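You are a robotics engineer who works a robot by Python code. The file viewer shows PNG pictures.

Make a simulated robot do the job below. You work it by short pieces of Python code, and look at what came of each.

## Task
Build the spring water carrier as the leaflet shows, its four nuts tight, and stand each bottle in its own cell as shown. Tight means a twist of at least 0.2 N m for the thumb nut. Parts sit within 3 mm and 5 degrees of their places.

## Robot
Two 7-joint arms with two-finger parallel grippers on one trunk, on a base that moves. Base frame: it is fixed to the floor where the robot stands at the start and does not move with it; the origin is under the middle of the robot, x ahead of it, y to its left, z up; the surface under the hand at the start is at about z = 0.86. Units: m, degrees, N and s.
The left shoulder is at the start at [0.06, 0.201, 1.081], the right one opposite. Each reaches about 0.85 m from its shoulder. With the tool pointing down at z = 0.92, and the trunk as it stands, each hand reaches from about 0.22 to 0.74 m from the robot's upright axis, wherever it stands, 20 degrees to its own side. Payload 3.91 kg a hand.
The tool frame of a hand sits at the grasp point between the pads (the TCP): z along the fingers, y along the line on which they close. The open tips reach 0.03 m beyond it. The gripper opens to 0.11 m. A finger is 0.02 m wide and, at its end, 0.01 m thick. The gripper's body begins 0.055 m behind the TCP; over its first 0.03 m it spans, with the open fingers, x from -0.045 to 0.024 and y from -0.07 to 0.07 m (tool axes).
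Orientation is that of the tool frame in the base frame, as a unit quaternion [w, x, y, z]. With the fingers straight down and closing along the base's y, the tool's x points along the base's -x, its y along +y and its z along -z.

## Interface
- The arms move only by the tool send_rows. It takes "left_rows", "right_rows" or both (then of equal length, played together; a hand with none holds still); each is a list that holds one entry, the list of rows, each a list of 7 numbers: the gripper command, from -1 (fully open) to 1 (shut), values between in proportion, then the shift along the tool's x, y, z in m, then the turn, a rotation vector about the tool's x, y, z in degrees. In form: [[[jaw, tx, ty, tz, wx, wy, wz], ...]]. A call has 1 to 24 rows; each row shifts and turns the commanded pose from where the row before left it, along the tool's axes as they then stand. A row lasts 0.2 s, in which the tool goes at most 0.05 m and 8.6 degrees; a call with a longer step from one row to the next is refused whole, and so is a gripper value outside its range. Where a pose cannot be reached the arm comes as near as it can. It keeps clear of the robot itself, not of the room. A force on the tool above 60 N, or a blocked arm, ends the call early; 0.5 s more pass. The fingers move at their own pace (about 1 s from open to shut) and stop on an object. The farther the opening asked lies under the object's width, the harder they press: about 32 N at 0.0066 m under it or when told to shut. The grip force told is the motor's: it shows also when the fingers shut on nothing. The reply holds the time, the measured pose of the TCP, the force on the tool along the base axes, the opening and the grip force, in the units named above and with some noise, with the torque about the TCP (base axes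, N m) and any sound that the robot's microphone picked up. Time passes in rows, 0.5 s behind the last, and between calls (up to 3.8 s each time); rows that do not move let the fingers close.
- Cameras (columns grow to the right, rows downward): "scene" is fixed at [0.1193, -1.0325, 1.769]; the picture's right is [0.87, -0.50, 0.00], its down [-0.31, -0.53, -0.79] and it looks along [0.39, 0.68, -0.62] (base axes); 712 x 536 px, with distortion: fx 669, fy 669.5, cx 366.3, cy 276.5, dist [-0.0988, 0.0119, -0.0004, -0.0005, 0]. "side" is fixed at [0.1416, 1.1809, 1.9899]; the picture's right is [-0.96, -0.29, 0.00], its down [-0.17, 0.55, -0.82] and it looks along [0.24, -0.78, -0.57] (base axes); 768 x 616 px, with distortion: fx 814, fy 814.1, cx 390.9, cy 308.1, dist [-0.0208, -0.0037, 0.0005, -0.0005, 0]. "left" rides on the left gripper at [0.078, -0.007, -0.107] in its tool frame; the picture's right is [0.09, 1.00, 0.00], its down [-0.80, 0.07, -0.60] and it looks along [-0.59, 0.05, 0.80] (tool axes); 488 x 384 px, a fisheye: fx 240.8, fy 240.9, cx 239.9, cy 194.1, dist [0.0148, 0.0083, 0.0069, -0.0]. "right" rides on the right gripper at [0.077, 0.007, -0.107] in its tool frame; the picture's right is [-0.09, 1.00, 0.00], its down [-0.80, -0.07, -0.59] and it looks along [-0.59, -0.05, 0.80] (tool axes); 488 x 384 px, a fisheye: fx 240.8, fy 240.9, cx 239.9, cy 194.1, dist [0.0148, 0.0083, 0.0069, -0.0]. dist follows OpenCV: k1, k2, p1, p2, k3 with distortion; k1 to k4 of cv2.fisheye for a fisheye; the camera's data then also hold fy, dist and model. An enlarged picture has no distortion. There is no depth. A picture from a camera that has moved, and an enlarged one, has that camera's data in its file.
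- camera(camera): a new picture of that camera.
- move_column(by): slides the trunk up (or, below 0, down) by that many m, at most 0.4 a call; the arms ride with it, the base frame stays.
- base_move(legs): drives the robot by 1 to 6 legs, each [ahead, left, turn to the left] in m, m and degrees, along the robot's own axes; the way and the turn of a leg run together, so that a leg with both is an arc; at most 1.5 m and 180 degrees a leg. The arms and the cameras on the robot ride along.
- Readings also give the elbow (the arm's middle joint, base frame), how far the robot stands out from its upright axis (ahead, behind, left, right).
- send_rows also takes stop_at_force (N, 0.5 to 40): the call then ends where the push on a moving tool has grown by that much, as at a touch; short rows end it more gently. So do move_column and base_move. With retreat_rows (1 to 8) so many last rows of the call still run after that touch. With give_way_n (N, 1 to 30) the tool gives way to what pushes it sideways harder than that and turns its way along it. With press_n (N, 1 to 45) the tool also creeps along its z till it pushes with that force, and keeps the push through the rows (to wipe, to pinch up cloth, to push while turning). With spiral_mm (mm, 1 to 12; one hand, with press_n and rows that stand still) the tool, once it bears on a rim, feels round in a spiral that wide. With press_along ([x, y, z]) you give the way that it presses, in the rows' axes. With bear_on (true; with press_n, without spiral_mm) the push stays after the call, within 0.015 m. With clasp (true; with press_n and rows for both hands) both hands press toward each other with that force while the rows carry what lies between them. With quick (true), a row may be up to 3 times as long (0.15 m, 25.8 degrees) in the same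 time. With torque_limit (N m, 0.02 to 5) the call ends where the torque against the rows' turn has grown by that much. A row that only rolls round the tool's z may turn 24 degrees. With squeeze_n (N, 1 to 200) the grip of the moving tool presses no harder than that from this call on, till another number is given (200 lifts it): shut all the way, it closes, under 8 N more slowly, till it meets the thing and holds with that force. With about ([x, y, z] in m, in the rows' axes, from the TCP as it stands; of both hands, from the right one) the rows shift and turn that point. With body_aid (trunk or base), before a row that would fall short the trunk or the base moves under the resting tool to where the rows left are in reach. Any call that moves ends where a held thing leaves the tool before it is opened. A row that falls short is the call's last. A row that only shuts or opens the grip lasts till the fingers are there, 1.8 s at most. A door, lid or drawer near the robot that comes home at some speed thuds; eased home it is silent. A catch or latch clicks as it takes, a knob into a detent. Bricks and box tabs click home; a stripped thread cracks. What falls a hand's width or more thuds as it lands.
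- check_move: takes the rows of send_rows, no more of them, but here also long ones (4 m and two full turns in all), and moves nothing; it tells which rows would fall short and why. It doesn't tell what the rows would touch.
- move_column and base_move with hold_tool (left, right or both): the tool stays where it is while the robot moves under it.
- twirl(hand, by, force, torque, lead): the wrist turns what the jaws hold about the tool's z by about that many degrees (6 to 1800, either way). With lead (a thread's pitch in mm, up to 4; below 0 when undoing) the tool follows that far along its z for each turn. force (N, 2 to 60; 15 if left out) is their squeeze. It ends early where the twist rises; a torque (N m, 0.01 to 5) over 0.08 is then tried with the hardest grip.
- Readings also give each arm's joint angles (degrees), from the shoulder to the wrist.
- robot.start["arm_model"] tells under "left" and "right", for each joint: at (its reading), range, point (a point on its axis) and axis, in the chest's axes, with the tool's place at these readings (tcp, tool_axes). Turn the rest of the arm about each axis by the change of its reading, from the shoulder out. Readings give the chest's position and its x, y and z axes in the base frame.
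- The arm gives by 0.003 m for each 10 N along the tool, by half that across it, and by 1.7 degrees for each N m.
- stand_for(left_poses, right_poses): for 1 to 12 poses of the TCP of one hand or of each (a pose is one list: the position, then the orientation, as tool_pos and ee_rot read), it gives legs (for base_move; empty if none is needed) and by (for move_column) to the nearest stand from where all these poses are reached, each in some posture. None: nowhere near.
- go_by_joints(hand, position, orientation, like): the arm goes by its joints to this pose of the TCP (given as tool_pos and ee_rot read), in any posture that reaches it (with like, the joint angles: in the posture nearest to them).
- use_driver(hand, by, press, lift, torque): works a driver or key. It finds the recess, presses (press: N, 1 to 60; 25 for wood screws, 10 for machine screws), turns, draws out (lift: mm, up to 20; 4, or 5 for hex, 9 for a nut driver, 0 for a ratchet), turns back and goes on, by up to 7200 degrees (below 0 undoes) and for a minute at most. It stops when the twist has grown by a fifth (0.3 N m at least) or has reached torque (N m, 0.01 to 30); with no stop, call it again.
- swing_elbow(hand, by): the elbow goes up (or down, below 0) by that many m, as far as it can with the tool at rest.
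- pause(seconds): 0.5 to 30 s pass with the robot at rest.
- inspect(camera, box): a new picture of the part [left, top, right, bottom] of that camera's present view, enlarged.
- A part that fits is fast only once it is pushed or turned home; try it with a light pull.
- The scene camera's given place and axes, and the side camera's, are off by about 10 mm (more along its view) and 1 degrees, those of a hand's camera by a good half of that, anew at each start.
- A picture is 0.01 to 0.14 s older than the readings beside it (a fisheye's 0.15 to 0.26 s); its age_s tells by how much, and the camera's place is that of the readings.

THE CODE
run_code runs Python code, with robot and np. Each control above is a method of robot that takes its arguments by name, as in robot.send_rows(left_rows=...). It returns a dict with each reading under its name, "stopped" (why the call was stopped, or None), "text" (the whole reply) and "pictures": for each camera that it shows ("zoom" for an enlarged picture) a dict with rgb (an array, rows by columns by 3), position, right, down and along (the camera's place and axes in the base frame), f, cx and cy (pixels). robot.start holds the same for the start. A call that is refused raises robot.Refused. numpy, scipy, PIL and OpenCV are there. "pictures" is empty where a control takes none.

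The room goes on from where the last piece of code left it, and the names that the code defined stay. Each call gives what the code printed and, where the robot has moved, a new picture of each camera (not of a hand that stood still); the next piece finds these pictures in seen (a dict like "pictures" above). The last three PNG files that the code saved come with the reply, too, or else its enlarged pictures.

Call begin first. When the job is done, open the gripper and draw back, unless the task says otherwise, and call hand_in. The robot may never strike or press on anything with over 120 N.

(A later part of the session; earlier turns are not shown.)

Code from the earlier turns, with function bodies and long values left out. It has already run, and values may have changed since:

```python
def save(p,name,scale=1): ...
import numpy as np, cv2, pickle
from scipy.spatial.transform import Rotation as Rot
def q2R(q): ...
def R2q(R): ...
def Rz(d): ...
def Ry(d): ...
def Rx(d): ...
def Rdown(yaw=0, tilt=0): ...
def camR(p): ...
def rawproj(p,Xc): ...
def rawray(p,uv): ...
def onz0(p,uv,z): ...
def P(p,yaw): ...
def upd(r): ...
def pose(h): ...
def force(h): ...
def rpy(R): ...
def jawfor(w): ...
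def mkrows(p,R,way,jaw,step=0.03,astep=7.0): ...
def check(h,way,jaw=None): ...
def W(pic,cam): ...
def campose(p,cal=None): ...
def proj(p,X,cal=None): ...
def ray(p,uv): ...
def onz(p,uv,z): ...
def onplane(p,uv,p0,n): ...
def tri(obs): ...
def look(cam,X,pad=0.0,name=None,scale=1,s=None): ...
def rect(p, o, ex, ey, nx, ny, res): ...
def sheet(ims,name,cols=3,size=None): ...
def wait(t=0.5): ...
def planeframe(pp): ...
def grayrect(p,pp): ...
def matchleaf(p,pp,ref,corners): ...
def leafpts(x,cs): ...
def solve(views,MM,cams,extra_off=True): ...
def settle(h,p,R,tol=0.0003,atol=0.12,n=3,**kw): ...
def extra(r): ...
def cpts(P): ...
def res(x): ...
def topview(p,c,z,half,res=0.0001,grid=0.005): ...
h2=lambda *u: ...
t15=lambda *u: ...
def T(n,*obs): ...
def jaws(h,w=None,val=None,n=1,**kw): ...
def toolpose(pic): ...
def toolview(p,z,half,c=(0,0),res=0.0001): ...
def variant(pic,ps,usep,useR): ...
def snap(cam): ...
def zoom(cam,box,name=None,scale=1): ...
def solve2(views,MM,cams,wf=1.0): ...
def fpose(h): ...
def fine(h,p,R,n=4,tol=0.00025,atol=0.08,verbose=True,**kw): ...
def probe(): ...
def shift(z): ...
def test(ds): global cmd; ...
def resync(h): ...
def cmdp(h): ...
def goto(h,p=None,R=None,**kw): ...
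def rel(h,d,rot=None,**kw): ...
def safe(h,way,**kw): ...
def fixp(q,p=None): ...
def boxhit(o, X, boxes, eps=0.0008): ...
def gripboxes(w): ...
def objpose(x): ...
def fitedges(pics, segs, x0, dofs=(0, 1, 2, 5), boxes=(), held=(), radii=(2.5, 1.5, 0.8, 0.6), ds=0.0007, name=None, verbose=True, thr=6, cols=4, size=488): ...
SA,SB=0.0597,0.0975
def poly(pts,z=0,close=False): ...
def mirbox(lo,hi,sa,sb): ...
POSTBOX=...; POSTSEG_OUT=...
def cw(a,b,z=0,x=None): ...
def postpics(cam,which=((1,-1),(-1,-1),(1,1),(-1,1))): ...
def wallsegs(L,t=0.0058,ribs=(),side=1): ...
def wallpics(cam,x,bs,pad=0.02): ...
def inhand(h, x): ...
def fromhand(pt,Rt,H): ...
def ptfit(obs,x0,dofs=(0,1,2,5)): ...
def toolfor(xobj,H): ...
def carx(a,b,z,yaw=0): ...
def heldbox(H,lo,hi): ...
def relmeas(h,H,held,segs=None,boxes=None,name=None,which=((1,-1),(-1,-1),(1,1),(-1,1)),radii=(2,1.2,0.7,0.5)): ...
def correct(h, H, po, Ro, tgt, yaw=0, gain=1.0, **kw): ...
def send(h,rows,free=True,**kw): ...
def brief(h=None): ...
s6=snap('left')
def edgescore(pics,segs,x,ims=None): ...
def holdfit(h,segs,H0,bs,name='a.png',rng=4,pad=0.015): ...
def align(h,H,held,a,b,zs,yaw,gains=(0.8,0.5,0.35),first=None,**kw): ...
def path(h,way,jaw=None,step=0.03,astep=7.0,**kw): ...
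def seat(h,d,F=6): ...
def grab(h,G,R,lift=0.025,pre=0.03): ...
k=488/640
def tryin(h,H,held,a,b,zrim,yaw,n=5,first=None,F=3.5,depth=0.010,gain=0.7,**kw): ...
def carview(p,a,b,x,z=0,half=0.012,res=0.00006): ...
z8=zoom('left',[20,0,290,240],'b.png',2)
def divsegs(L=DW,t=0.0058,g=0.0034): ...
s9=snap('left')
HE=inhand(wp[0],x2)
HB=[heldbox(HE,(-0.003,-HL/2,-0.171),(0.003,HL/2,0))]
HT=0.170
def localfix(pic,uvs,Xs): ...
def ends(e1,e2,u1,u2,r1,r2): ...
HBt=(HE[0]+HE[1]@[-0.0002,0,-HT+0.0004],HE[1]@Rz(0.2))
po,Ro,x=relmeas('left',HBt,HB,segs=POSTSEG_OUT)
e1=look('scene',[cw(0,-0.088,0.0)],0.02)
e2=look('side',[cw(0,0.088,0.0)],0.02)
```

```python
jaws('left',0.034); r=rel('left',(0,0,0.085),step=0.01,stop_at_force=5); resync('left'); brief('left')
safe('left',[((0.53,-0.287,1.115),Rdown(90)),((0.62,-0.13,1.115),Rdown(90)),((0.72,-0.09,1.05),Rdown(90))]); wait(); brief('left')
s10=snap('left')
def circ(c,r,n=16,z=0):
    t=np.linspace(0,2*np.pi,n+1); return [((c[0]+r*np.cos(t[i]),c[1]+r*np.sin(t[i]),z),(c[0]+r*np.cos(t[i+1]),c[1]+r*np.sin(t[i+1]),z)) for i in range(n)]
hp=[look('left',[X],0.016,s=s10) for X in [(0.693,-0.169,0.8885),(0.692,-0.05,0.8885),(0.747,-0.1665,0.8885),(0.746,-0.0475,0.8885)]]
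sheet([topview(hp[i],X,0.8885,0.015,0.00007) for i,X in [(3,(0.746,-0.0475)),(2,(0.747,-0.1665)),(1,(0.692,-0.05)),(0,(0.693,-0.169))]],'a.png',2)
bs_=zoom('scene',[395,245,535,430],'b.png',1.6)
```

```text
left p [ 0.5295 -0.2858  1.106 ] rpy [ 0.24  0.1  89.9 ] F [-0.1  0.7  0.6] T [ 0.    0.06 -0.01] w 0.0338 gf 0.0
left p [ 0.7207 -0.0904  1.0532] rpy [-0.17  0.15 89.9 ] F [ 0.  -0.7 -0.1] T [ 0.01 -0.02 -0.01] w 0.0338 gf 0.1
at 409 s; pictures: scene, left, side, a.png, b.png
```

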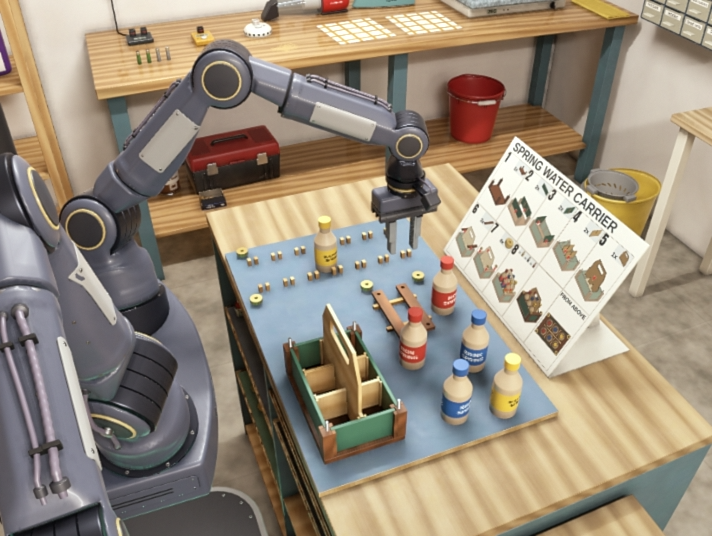

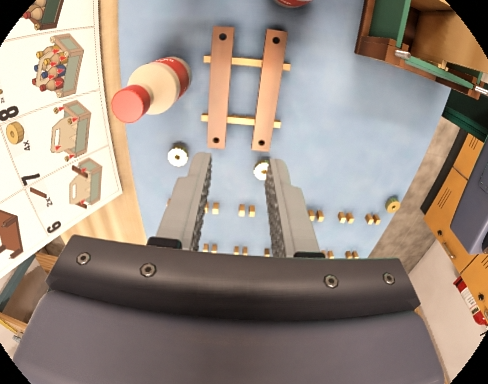

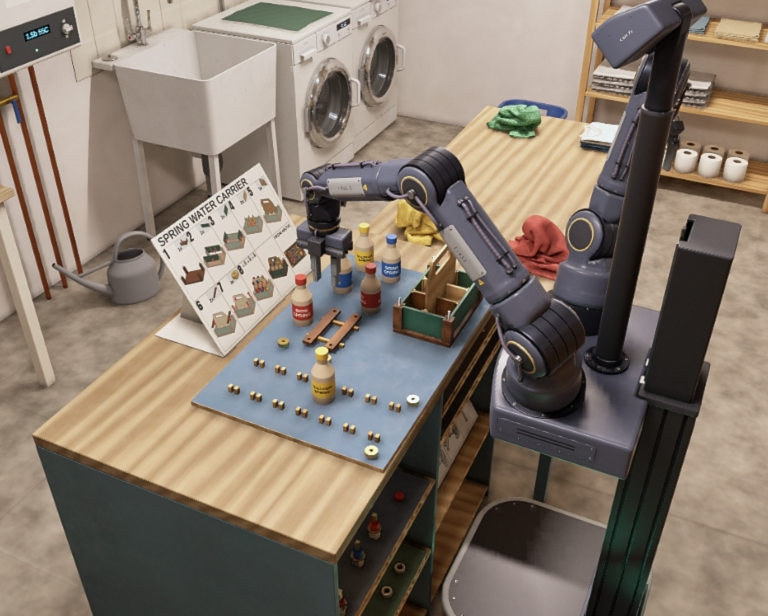

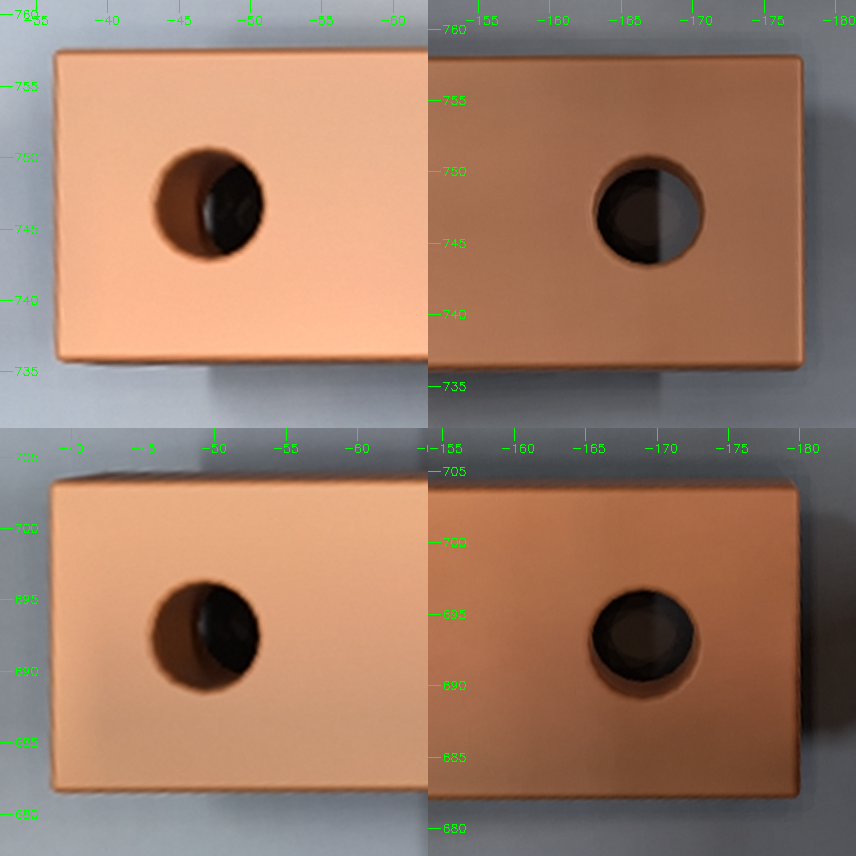

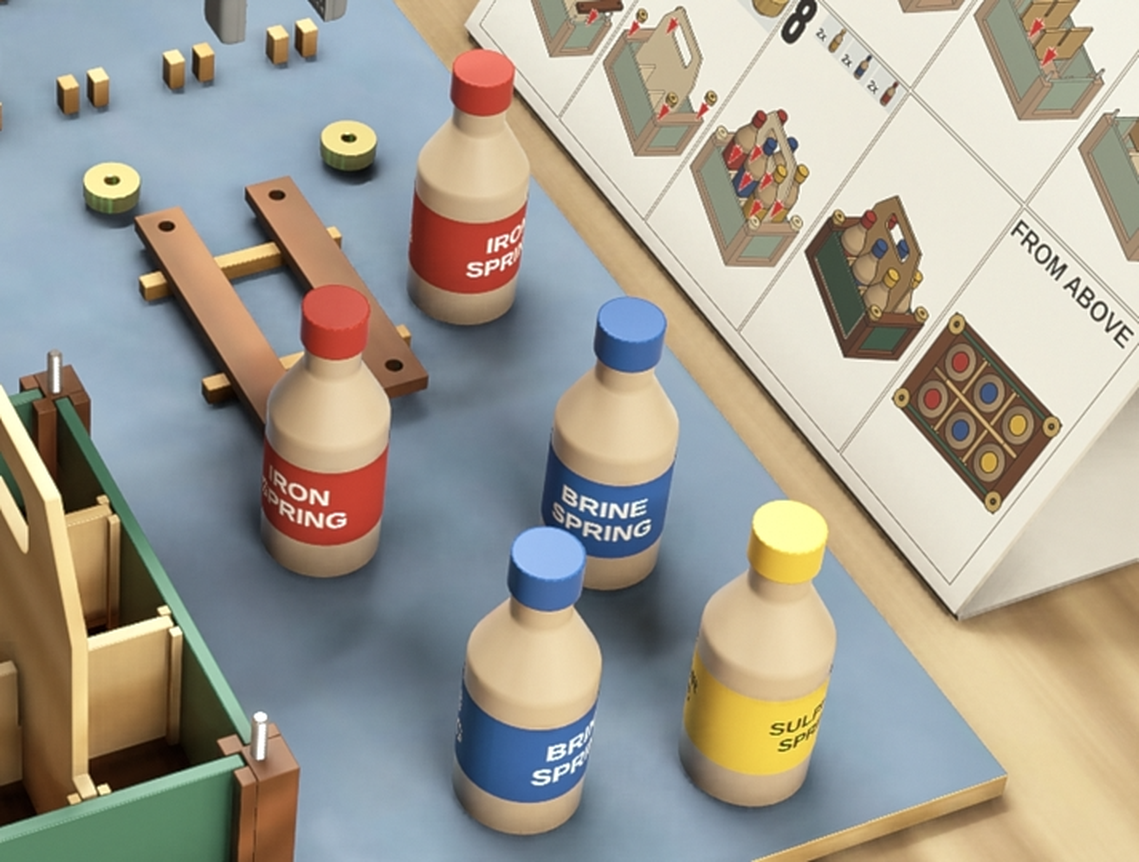

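```python
sp=lambda *u:np.array(u)/1.6
RB=T('red far',(bs_,sp(483,69)),(s10,(127,107)),(s9,(46,109)))
RA=T('red near',(bs_,sp(335,306)),(s6,(131,214)))
BA=T('blue near',(bs_,sp(547,551)),(z8,h2(694,705)))
BB=T('blue far',(bs_,sp(631,318)),(z8,h2(551,881)))
YB=T('yellow far',(bs_,sp(790,524)),(z8,h2(421,615)))
for n,u in dict(rf=(483,69),rn=(335,306),bn=(547,551),bf=(631,318),yf=(790,524)).items(): print(n,onz(bs_,sp(*u),0.989))
print('cap width',np.linalg.norm(onz(bs_,sp(509,553),0.989)-onz(bs_,sp(586,549),0.989)),'body',np.linalg.norm(onz(bs_,sp(462,690),0.94)-onz(bs_,sp(602,690),0.94)))
print('nuts',onz(bs_,sp(112,181),0.886),onz(bs_,sp(348,138),0.886))
```

```text
red far [ 0.8031 -0.1187  0.9956] [0.65, 0.6, 1.22]
red near [ 0.6823 -0.2341  0.9965] [3.06, 3.06]
blue near [ 0.6942 -0.3786  1.0056] [0.34, 0.34]
blue far [ 0.7847 -0.2788  0.9946] [3.23, 3.23]
yellow far [ 0.7794 -0.3955  1.0009] [1.94, 1.94]
rf [ 0.8082 -0.1103  0.989 ]
rn [ 0.6884 -0.2226  0.989 ]
bn [ 0.7035 -0.3651  0.989 ]
bf [ 0.79   -0.2691  0.989 ]
yf [ 0.7893 -0.3844  0.989 ]
cap width 0.02707593237653989 body 0.04937054547558189
nuts [ 0.6836 -0.0071  0.886 ] [ 0.796  -0.0171  0.886 ]
at 409 s; pictures: none, as the robot has not moved
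```

```python
bd_=zoom('side',[285,215,410,330],'a.png',1.5)
hz=look('left',[(0.803,-0.119,0.995),(0.803,-0.119,0.873)],0.026,'b.png',1.5,s=s10)
```

```text
at 409 s; pictures: a.png, b.png
```

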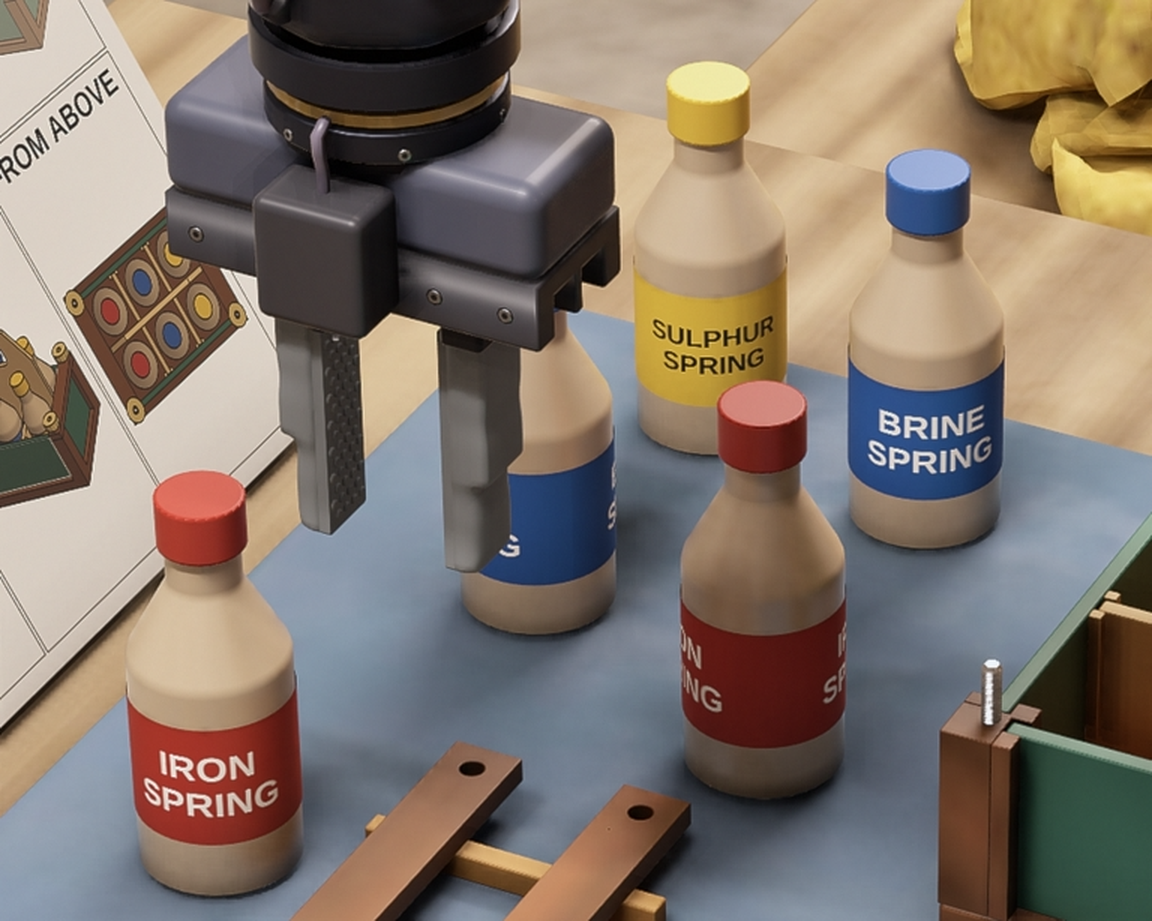

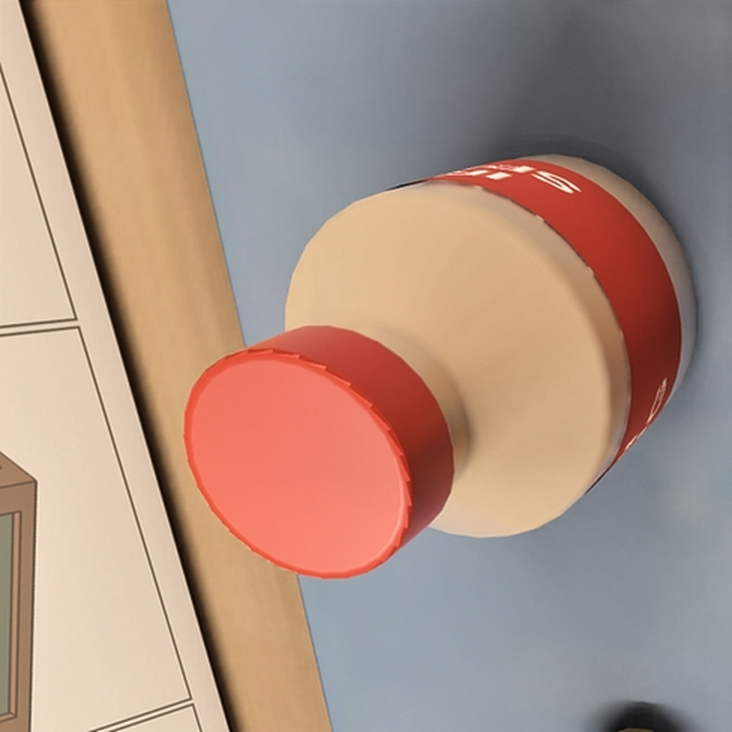

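```python
dp=lambda *u:np.array(u)/1.5
RB=T('red far',(bs_,sp(483,69)),(bd_,dp(199,495)),(hz,dp(298,463)))
RA=T('red near',(bs_,sp(335,306)),(bd_,dp(762,403)))
BA=T('blue near',(bs_,sp(547,551)),(bd_,dp(928,170)))
YB=T('yellow far',(bs_,sp(790,524)),(bd_,dp(707,82)))
T('check bar hole',(bs_,sp(394,366)),(bd_,dp(472,768)))
ZCAP=float(np.mean([RB[2],RA[2],BA[2],YB[2]])); BB=onz(bs_,sp(631,318),ZCAP); print(ZCAP,BB)
print(check('left',[((0.6926,-0.0742,1.0),Rdown(90.24)),((0.6926,-0.0742,0.912),Rdown(90.24))]))
```

```text
red far [ 0.8034 -0.119   0.9962] [0.39, 0.3, 0.5]
red near [ 0.6839 -0.231   0.9972] [0.24, 0.24]
blue near [ 0.6986 -0.3722  0.9974] [0.33, 0.33]
yellow far [ 0.7835 -0.3911  0.9973] [0.34, 0.34]
check bar hole [ 0.7469 -0.1671  0.89  ] [0.14, 0.14]
0.9970216413752542 [ 0.7848 -0.2767  0.997 ]
every row is in reach
at 409 s; pictures: scene, side
```

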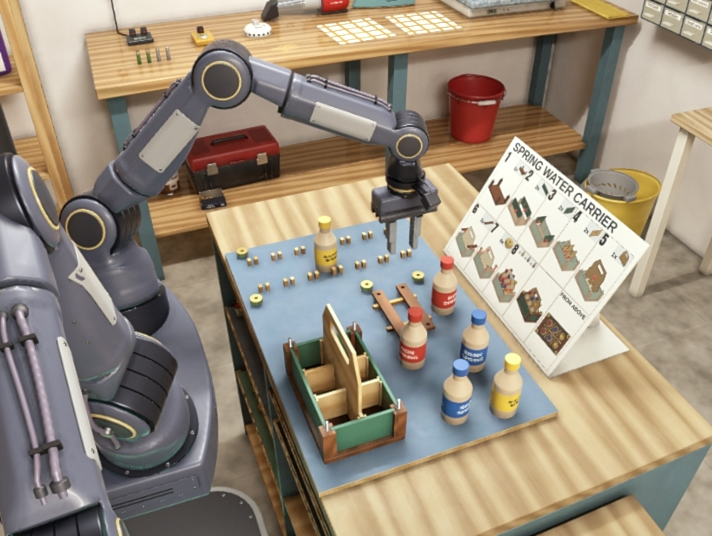

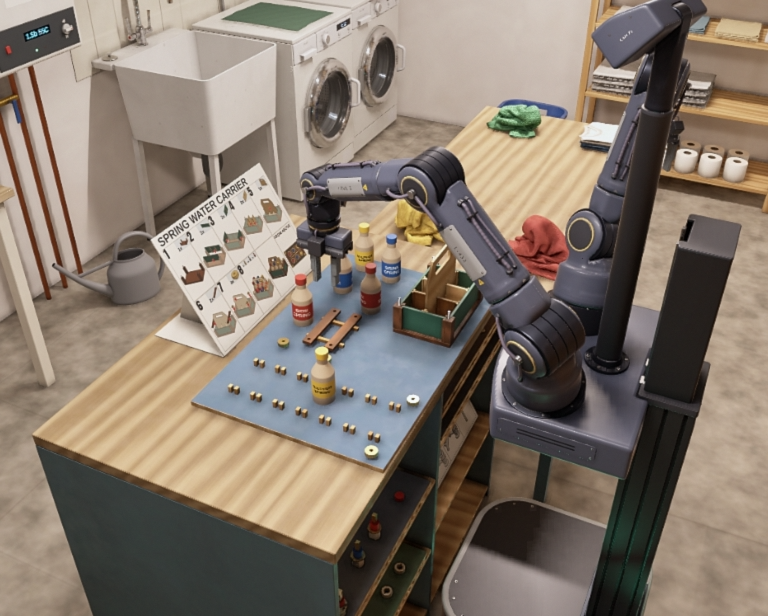

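```python
def grabbar(c,yaw):
    R=Rdown(90+yaw); G=np.array([c[0],c[1],0])+Rz(yaw)@[0,0.035,0]
    safe('left',[((G[0],G[1],1.04),R),((G[0],G[1],0.97),R)],step=0.02)
    r=goto('left',(G[0],G[1],0.93),stop_at_force=3,step=0.005); brief('left')
    assert not r['stopped']
    r=goto('left',(G[0],G[1],0.908),stop_at_force=2.5,step=0.001,free=False); brief('left')
    assert pose('left')[0][2]<0.914
    if r['stopped']: rel('left',(0,0,0.0008),free=False)
    Rg=fpose('left')[1]; jaws('left',val=1); wait(); brief('left')
    r=rel('left',(0,0,0.02),stop_at_force=6,step=0.004); brief('left'); print(np.degrees(np.arcsin(Rg[2,0])))
    rel('left',(0,0,0.04)); resync('left'); wait()
grabbar((0.69265,-0.1092),0.24)
BL=0.1414
BSEG=poly([(0.011,-BL/2),(0.011,BL/2),(-0.011,BL/2),(-0.011,-BL/2)],close=True)+circ((0,-SA),0.00385,10)+circ((0,SA),0.00385,10)
H0=(np.array([0.035,0,0.0225]),Rdown(90).T)
pt,Rt=toolpose(snap('left')); x0=fromhand(pt,Rt,H0); t,R=objpose(x0)
wp=[look('left',[t+R@np.array(X)],0.015) for X in [(0,-SA,0),(0,0,0),(0,SA,0)]]
w=fitedges(wp,BSEG,x0,name='a.png',size=600); HR=inhand(wp[0],w); print(HR[0]*1000,np.degrees(Rot.from_matrix(H0[1].T@HR[1]).as_rotvec()))
e1=look('scene',[t],0.06,'b.png',1.2)
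```

```text
left p [ 0.6928 -0.0742  0.9282] rpy [-0.09  0.08 90.31] F [-0.8  0.1 -0.1] T [-0.01 -0.01  0.01] w 0.0338 gf 0.0
  STOPPED stopped in row 21 (left hand): the force on the tool changed by as much as was asked; the 
left p [ 0.6936 -0.0737  0.9119] rpy [-0.09  0.08 90.31] F [0.7 0.2 0.9] T [-0.04  0.   -0.01] w 0.0338 gf 0.0
left p [ 0.694  -0.0731  0.9124] rpy [-0.09  0.08 90.31] F [ 0.3  0.5 -0.1] T [-0.02  0.02  0.  ] w 0.0207 gf 31.6
left p [ 0.694  -0.0741  0.9312] rpy [-0.09  0.08 90.31] F [ 0.5  0.1 -0.9] T [-0.01  0.01 -0.01] w 0.0207 gf 32.0
0.04736448484568563
  fit [ 693.   -109.71  947.6 ] [ 0.09 -0.18  0.44] n [82, 58, 93] med 0.064
[35.3252 -0.1068 22.9834] [-0.0003 -0.0001 -0.0837]
at 423 s; pictures: scene, left, side, a.png, b.png
```

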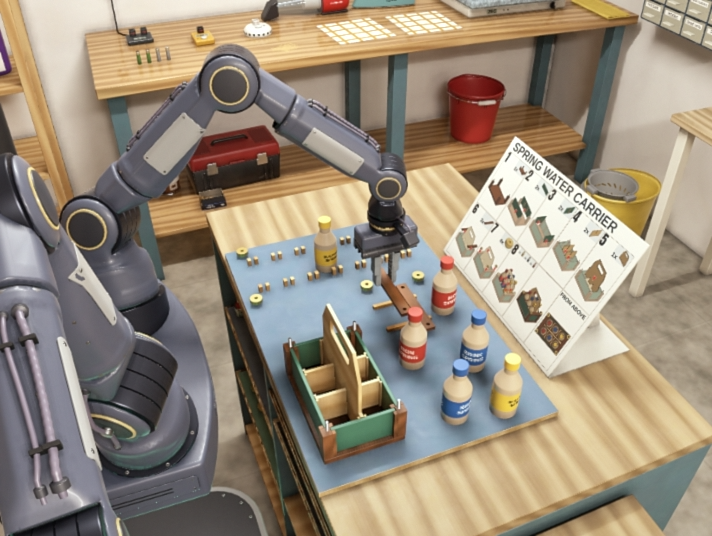

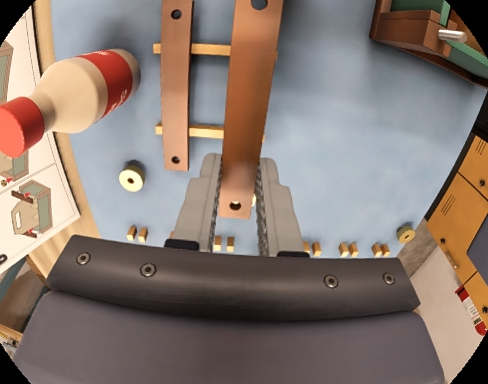

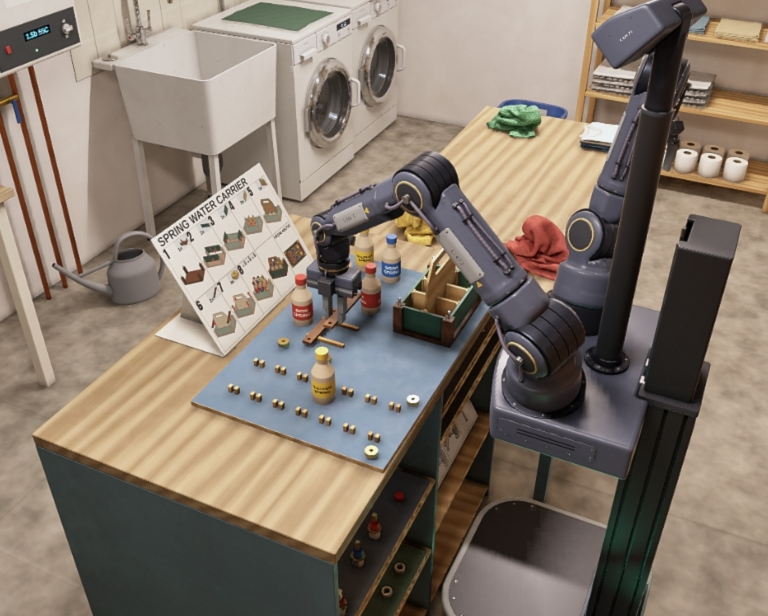

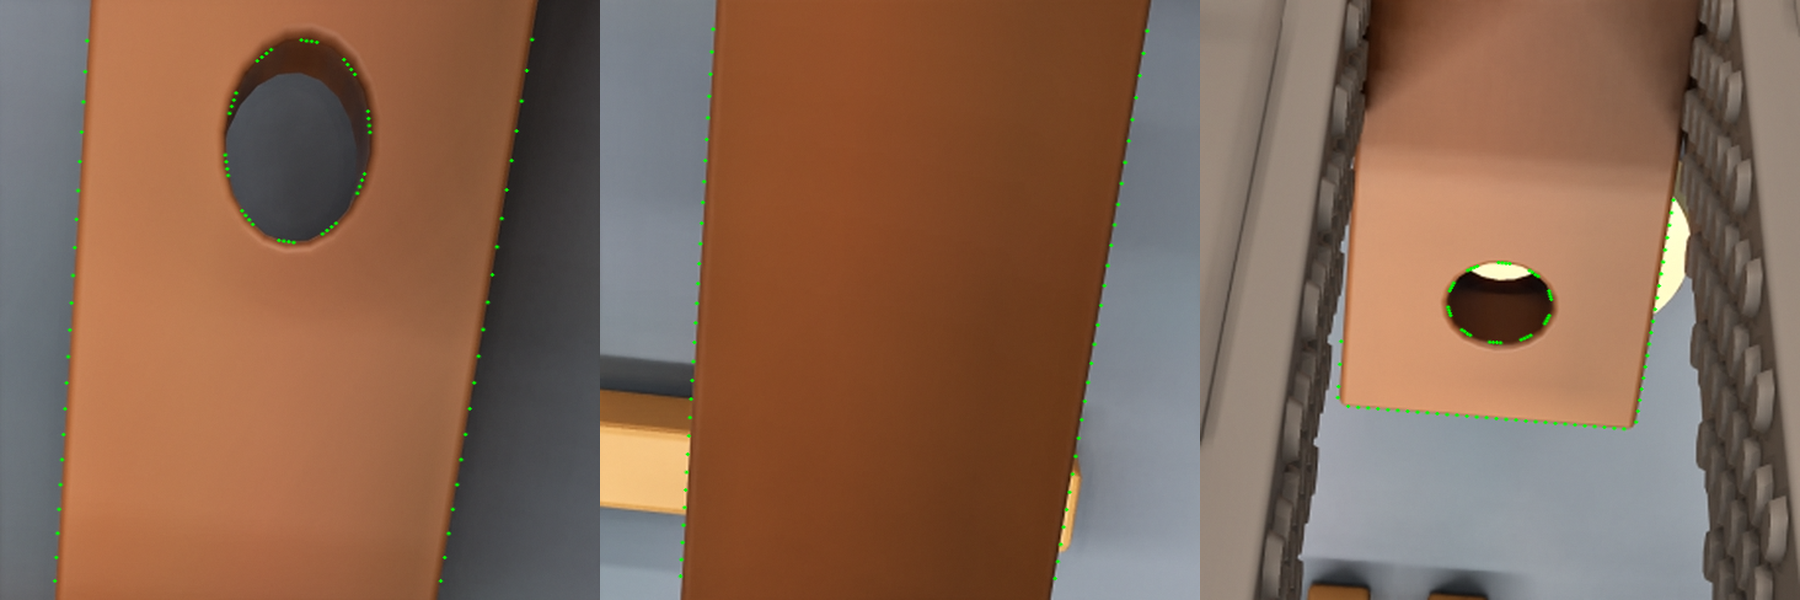

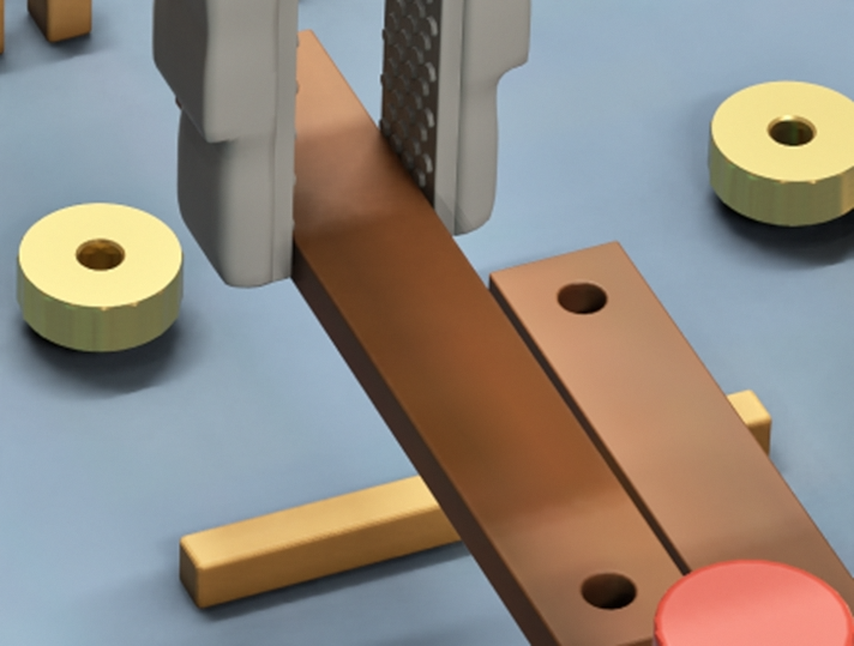

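```python
CAR=np.array([0.5291,-0.2824,0.9443,0,0,0.17])
HBOX=[((-0.003,-0.094,-0.06),(0.003,0.094,0)),((-0.003,-0.085,0),(0.003,0.085,0.066)),((-0.003,-0.073,0.066),(0.003,0.073,0.111))]
def barpose(sb,z,out=0): return toolfor(carx(0,sb*(SB+out),z,-90),HR)
pT,RT=barpose(1,0.04,0.012); print(pT,rpy(RT))
safe('left',[((0.694,-0.074,1.06),Rdown(90)),((0.60,-0.07,1.06),RT),((pT[0],pT[1]+0.03,1.06),RT),((pT[0],pT[1]+0.03,pT[2]),RT)])
r=goto('left',pT,RT,stop_at_force=3,step=0.005); assert not r['stopped']
pT,RT=barpose(1,0.032); r=goto('left',pT,RT,stop_at_force=3,step=0.003); brief('left')
HB=[heldbox(HR,(-0.011,-BL/2,-0.008),(0.011,BL/2,0))]
po,Ro,x=relmeas('left',HR,HB,segs=POSTSEG_OUT,boxes=POSTBOX+HBOX,name='a.png')
e0=look('left',[cw(-SA,SB,0.025)],0.012); e1=look('side',[cw(SA,SB,0.02)],0.016); e2=look('side',[cw(-SA,SB,0.02)],0.016)
sheet([e0,e1,e2],'b.png',3,640)
```

```text
[ 0.5641 -0.1726  1.0073] [ 0.0001 -0.0003  0.2537]
left p [ 0.5642 -0.1853  0.9998] rpy [0.23 0.02 0.36] F [-0.4  0.8 -0.1] T [ 0.04 -0.01 -0.02] w 0.0207 gf 32.0
  fit [ 529.1 -282.4  944.3] [0.   0.   0.17] n [0, 0, 0] med 0.0
  part in carrier frame [ 0.12 96.43 33.15] [ -0.07   0.14 -89.67]  cmd-est [-0.1  0.7 -1. ]
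at 431 s; pictures: scene, left, side, a.png, b.png
```

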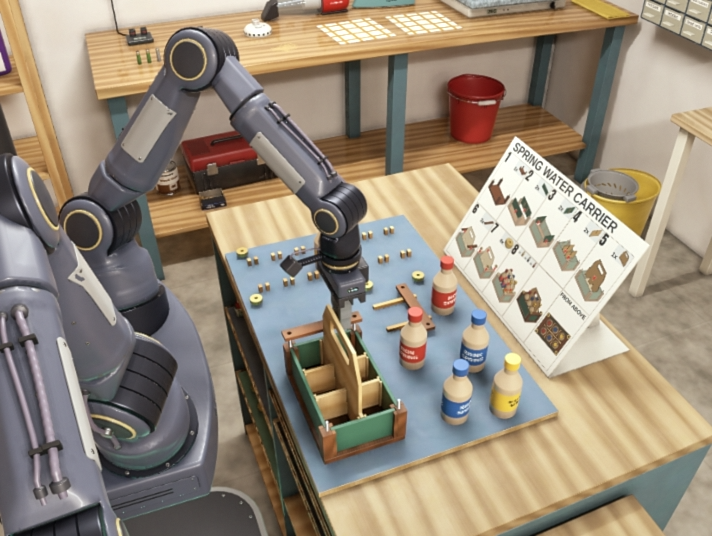

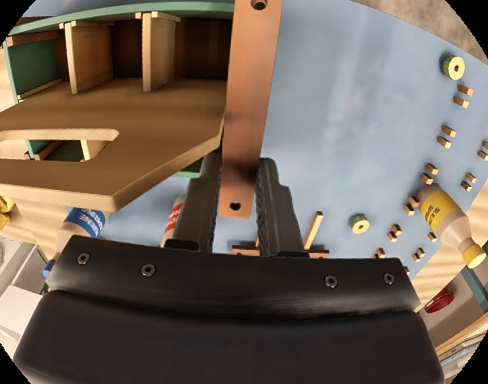

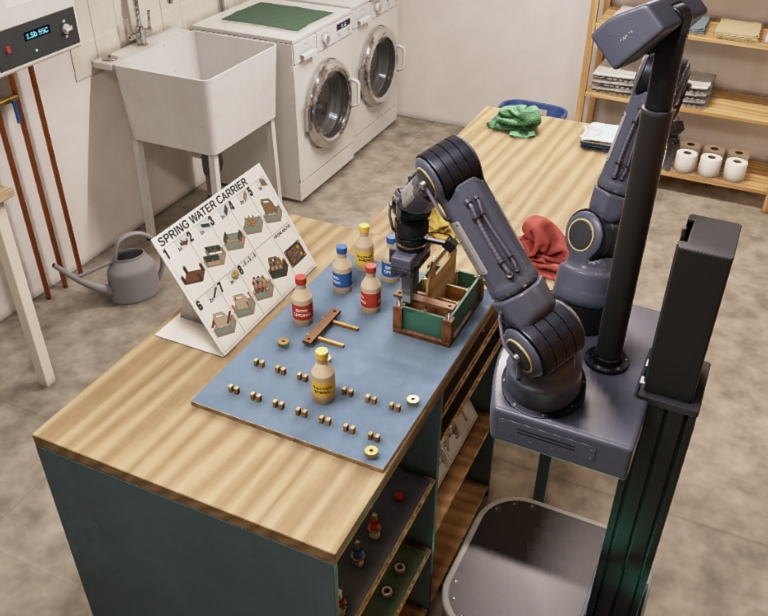

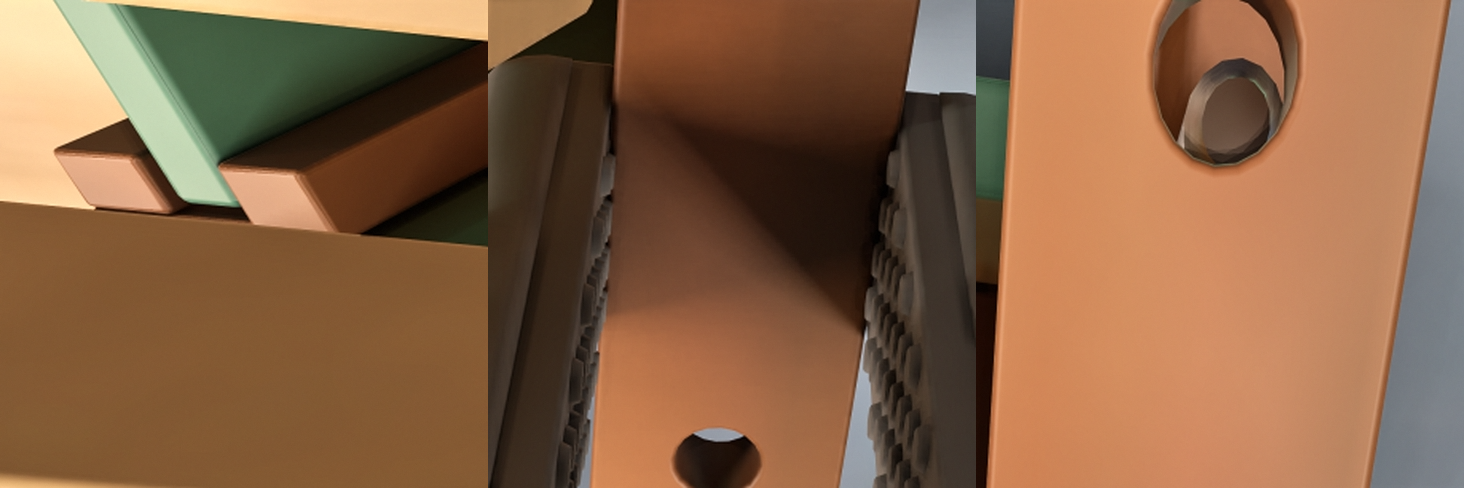

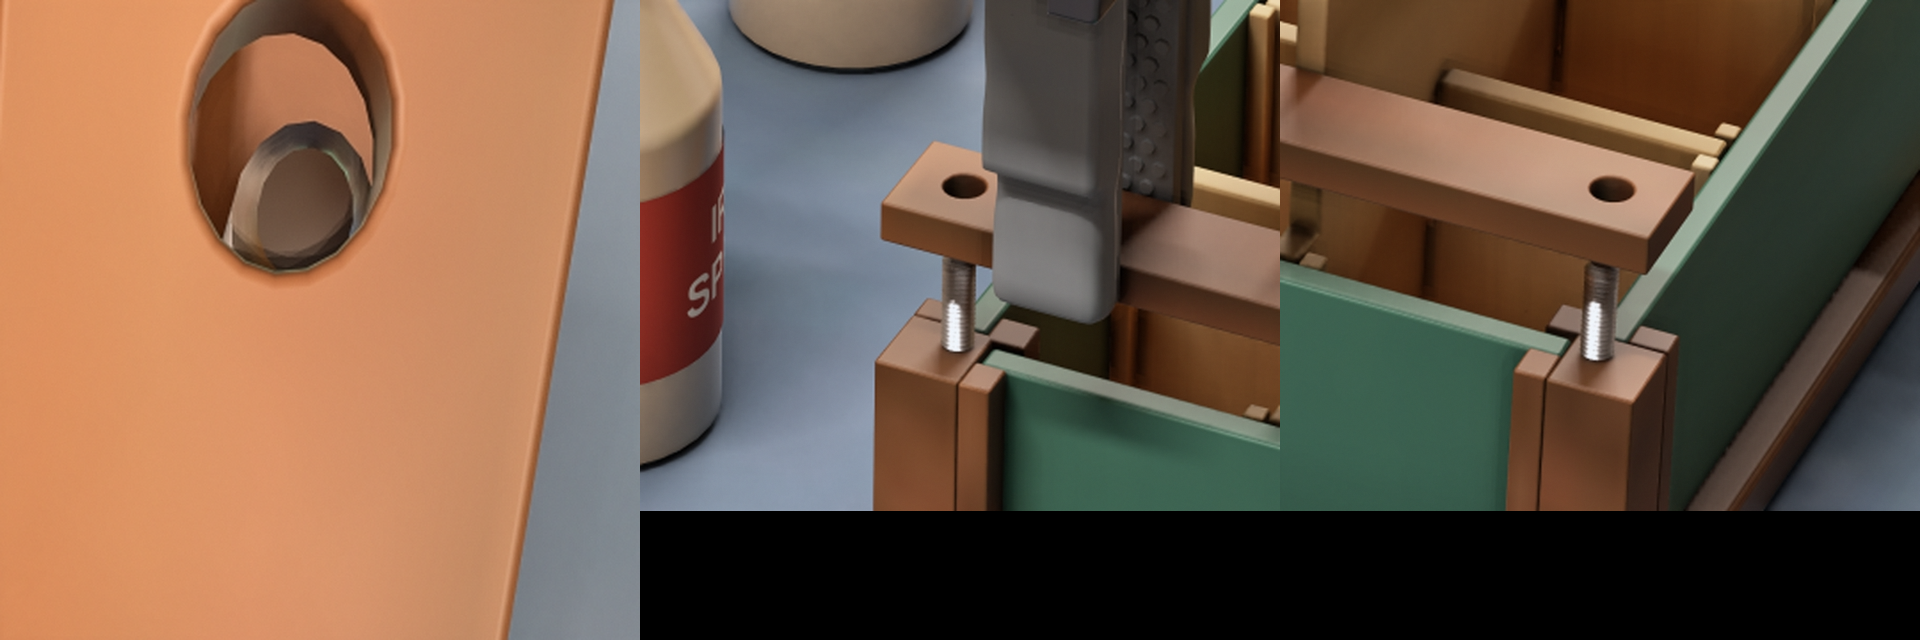

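```python
def studoff(pic,uv,H):
    pt,Rt=toolpose(pic); hole=pt+Rt@(H[0]+H[1]@[0,-SA,-0.008]); S_=onz(pic,uv,CAR[2]+0.0192)
    print('  stud - hole',((S_-hole)*1000).round(2),'stud',S_,'model',cw(-SA,np.sign(S_[1]-CAR[1])*SB)); return S_-hole
d=studoff(e0,np.array((305,201))*k,HR)
rel('left',(0.6*d[0],0.6*d[1]-0.0,-0.003),rot=Rz(-0.15),stop_at_force=2.5,step=0.002); brief('left')
r=rel('left',(0,0,-0.012),stop_at_force=2.5,step=0.001,free=False); brief('left')
e0=look('left',[cw(-SA,SB,0.025)],0.012); e1=look('side',[cw(SA,SB,0.02)],0.016); e2=look('side',[cw(-SA,SB,0.02)],0.016)
sheet([e0,e1,e2],'b.png',3,640)
```

```text
stud - hole [-0.2   1.44 -6.02] stud [ 0.469  -0.185   0.9635] model [ 0.4691 -0.1851  0.9443]
left p [ 0.5644 -0.1847  0.9968] rpy [0.22 0.13 0.01] F [ 0.   0.5 -0.4] T [-0.    0.02  0.02] w 0.0207 gf 32.2
left p [ 0.5649 -0.1848  0.9832] rpy [0.22 0.13 0.01] F [-0.2 -1.1  0.4] T [ 0.   -0.03  0.  ] w 0.0207 gf 32.0
at 435 s; pictures: scene, left, side, b.png
```

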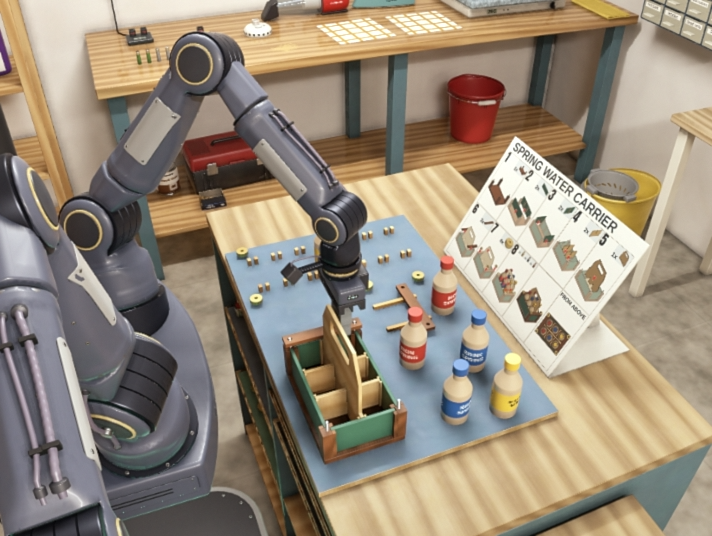

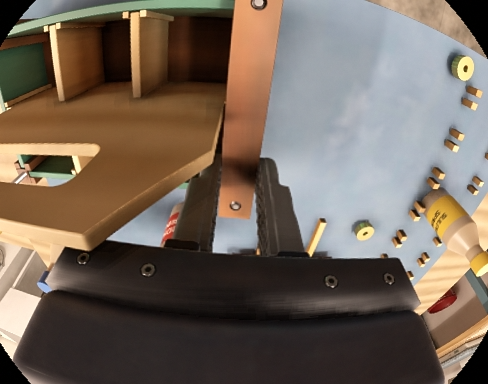

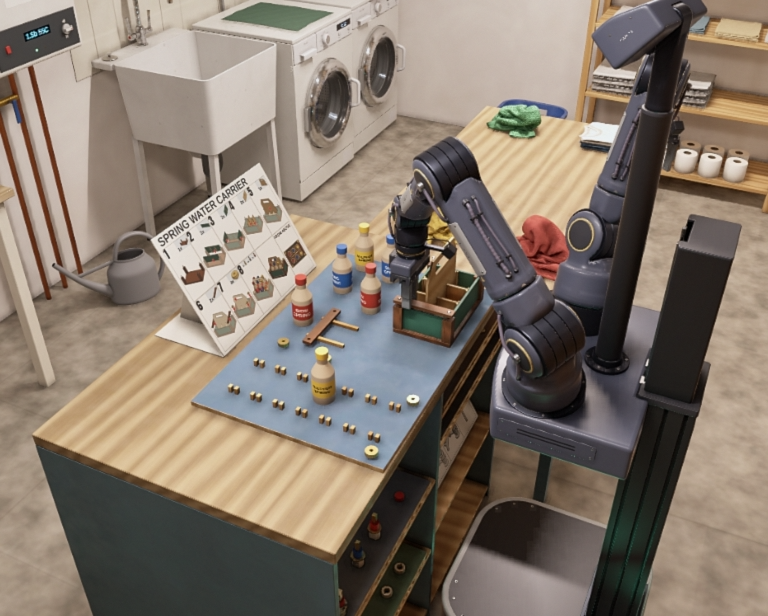

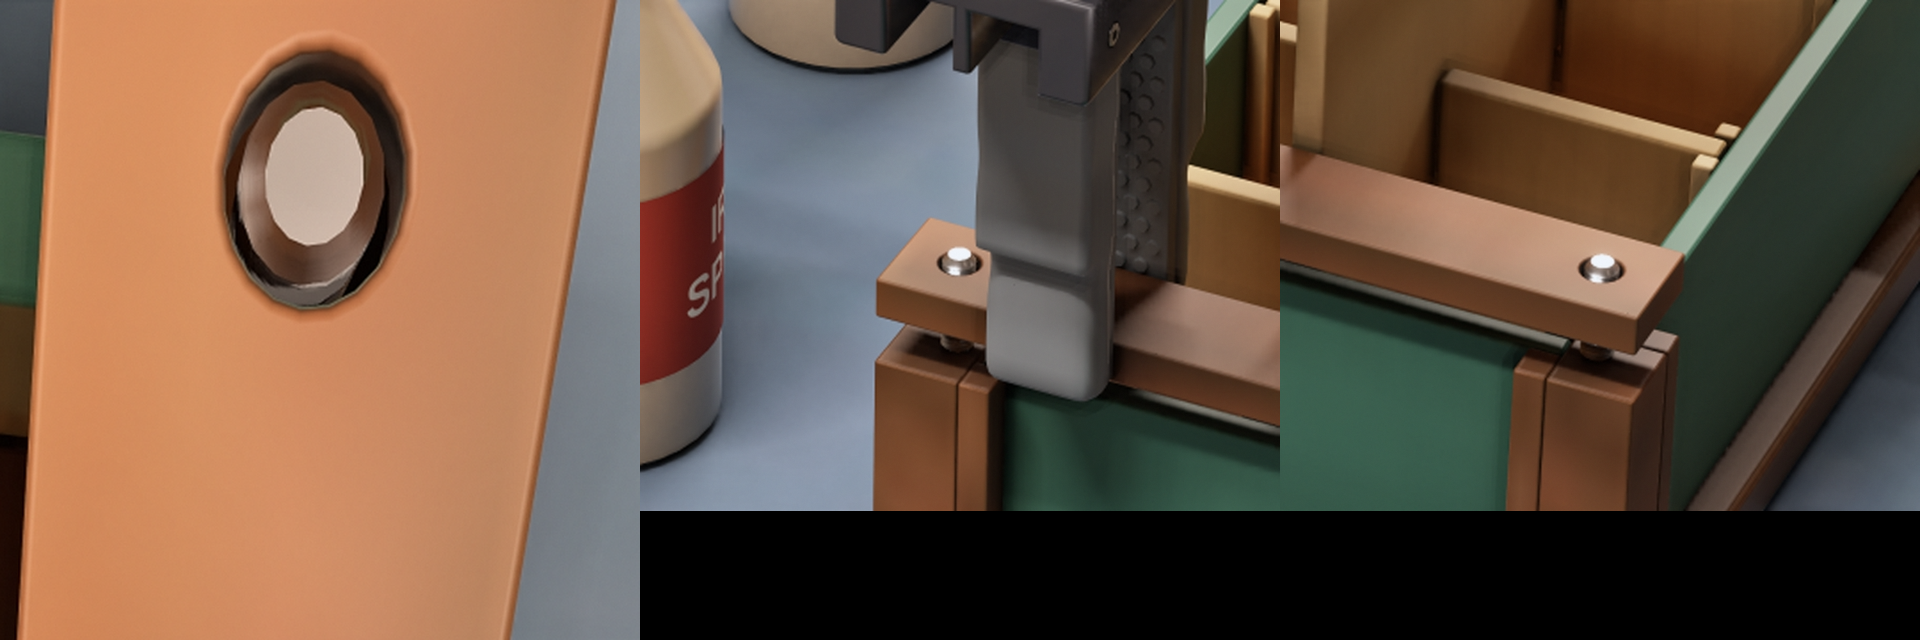

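```python
r=rel('left',(0,0,-0.012),stop_at_force=4,step=0.001,free=False); brief('left')
print('bar top over post top',(pose('left')[0][2]-HR[0][2]-CAR[2])*1000)
assert r['stopped'] and pose('left')[0][2]-HR[0][2]-CAR[2]<0.0105
jaws('left',0.034); r=rel('left',(0,0,0.03),step=0.005,stop_at_force=4); assert not r['stopped']
resync('left'); p,R=cmdp('left')
safe('left',[(p+[0.005,0.04,0.01],R),((0.60,-0.09,1.06),Rdown(0)),((0.70,-0.072,1.06),Rdown(90))])
e1=look('side',[cw(0,SB,0.0)],0.07,'b.png',1.2)
grabbar((0.74695,-0.10705),0.24)
pt,Rt=toolpose(snap('left')); x0=fromhand(pt,Rt,H0); t,R=objpose(x0)
wp=[look('left',[t+R@np.array(X)],0.015) for X in [(0,-SA,0),(0,0,0),(0,SA,0)]]
w=fitedges(wp,BSEG,x0,name='a.png',size=500); HR=inhand(wp[0],w); print(HR[0]*1000,np.degrees(Rot.from_matrix(H0[1].T@HR[1]).as_rotvec()))
```

```text
STOPPED stopped in row 12 (left hand): the force on the tool changed by as much as was asked; the 
left p [ 0.5648 -0.1843  0.9759] rpy [0.11 0.01 0.01] F [-0.1  0.2 -0.1] T [-0.04 -0.03  0.01] w 0.0207 gf 31.9
bar top over post top 8.616592841100502
left p [ 0.7465 -0.0712  0.9291] rpy [-0.32 -0.02 90.31] F [-0.5  0.1  0. ] T [-0.    0.03  0.02] w 0.0338 gf 0.0
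  STOPPED stopped in row 19 (left hand): the force on the tool changed by as much as was asked; the 
left p [ 0.7464 -0.0728  0.9112] rpy [-0.32 -0.02 90.31] F [ 0.1 -0.5 -0.5] T [-0.02  0.02  0.01] w 0.0338 gf 0.2
left p [ 0.7468 -0.0718  0.9122] rpy [-0.24 -0.1  90.31] F [-0.8  0.3  0.5] T [-0.02 -0.   -0.01] w 0.0206 gf 32.4
left p [ 0.7457 -0.072   0.9326] rpy [-0.24 -0.1  90.31] F [-0.2  0.1 -0.7] T [0.01 0.01 0.02] w 0.0206 gf 31.9
0.026186486443886284
  fit [ 746.44 -105.13  948.54] [-0.   -0.19  0.99] n [74, 60, 99] med 0.033
[34.6205 -0.4875 24.177 ] [ 0.0022 -0.      0.644 ]
at 457 s; pictures: scene, left, side, b.png, a.png
```

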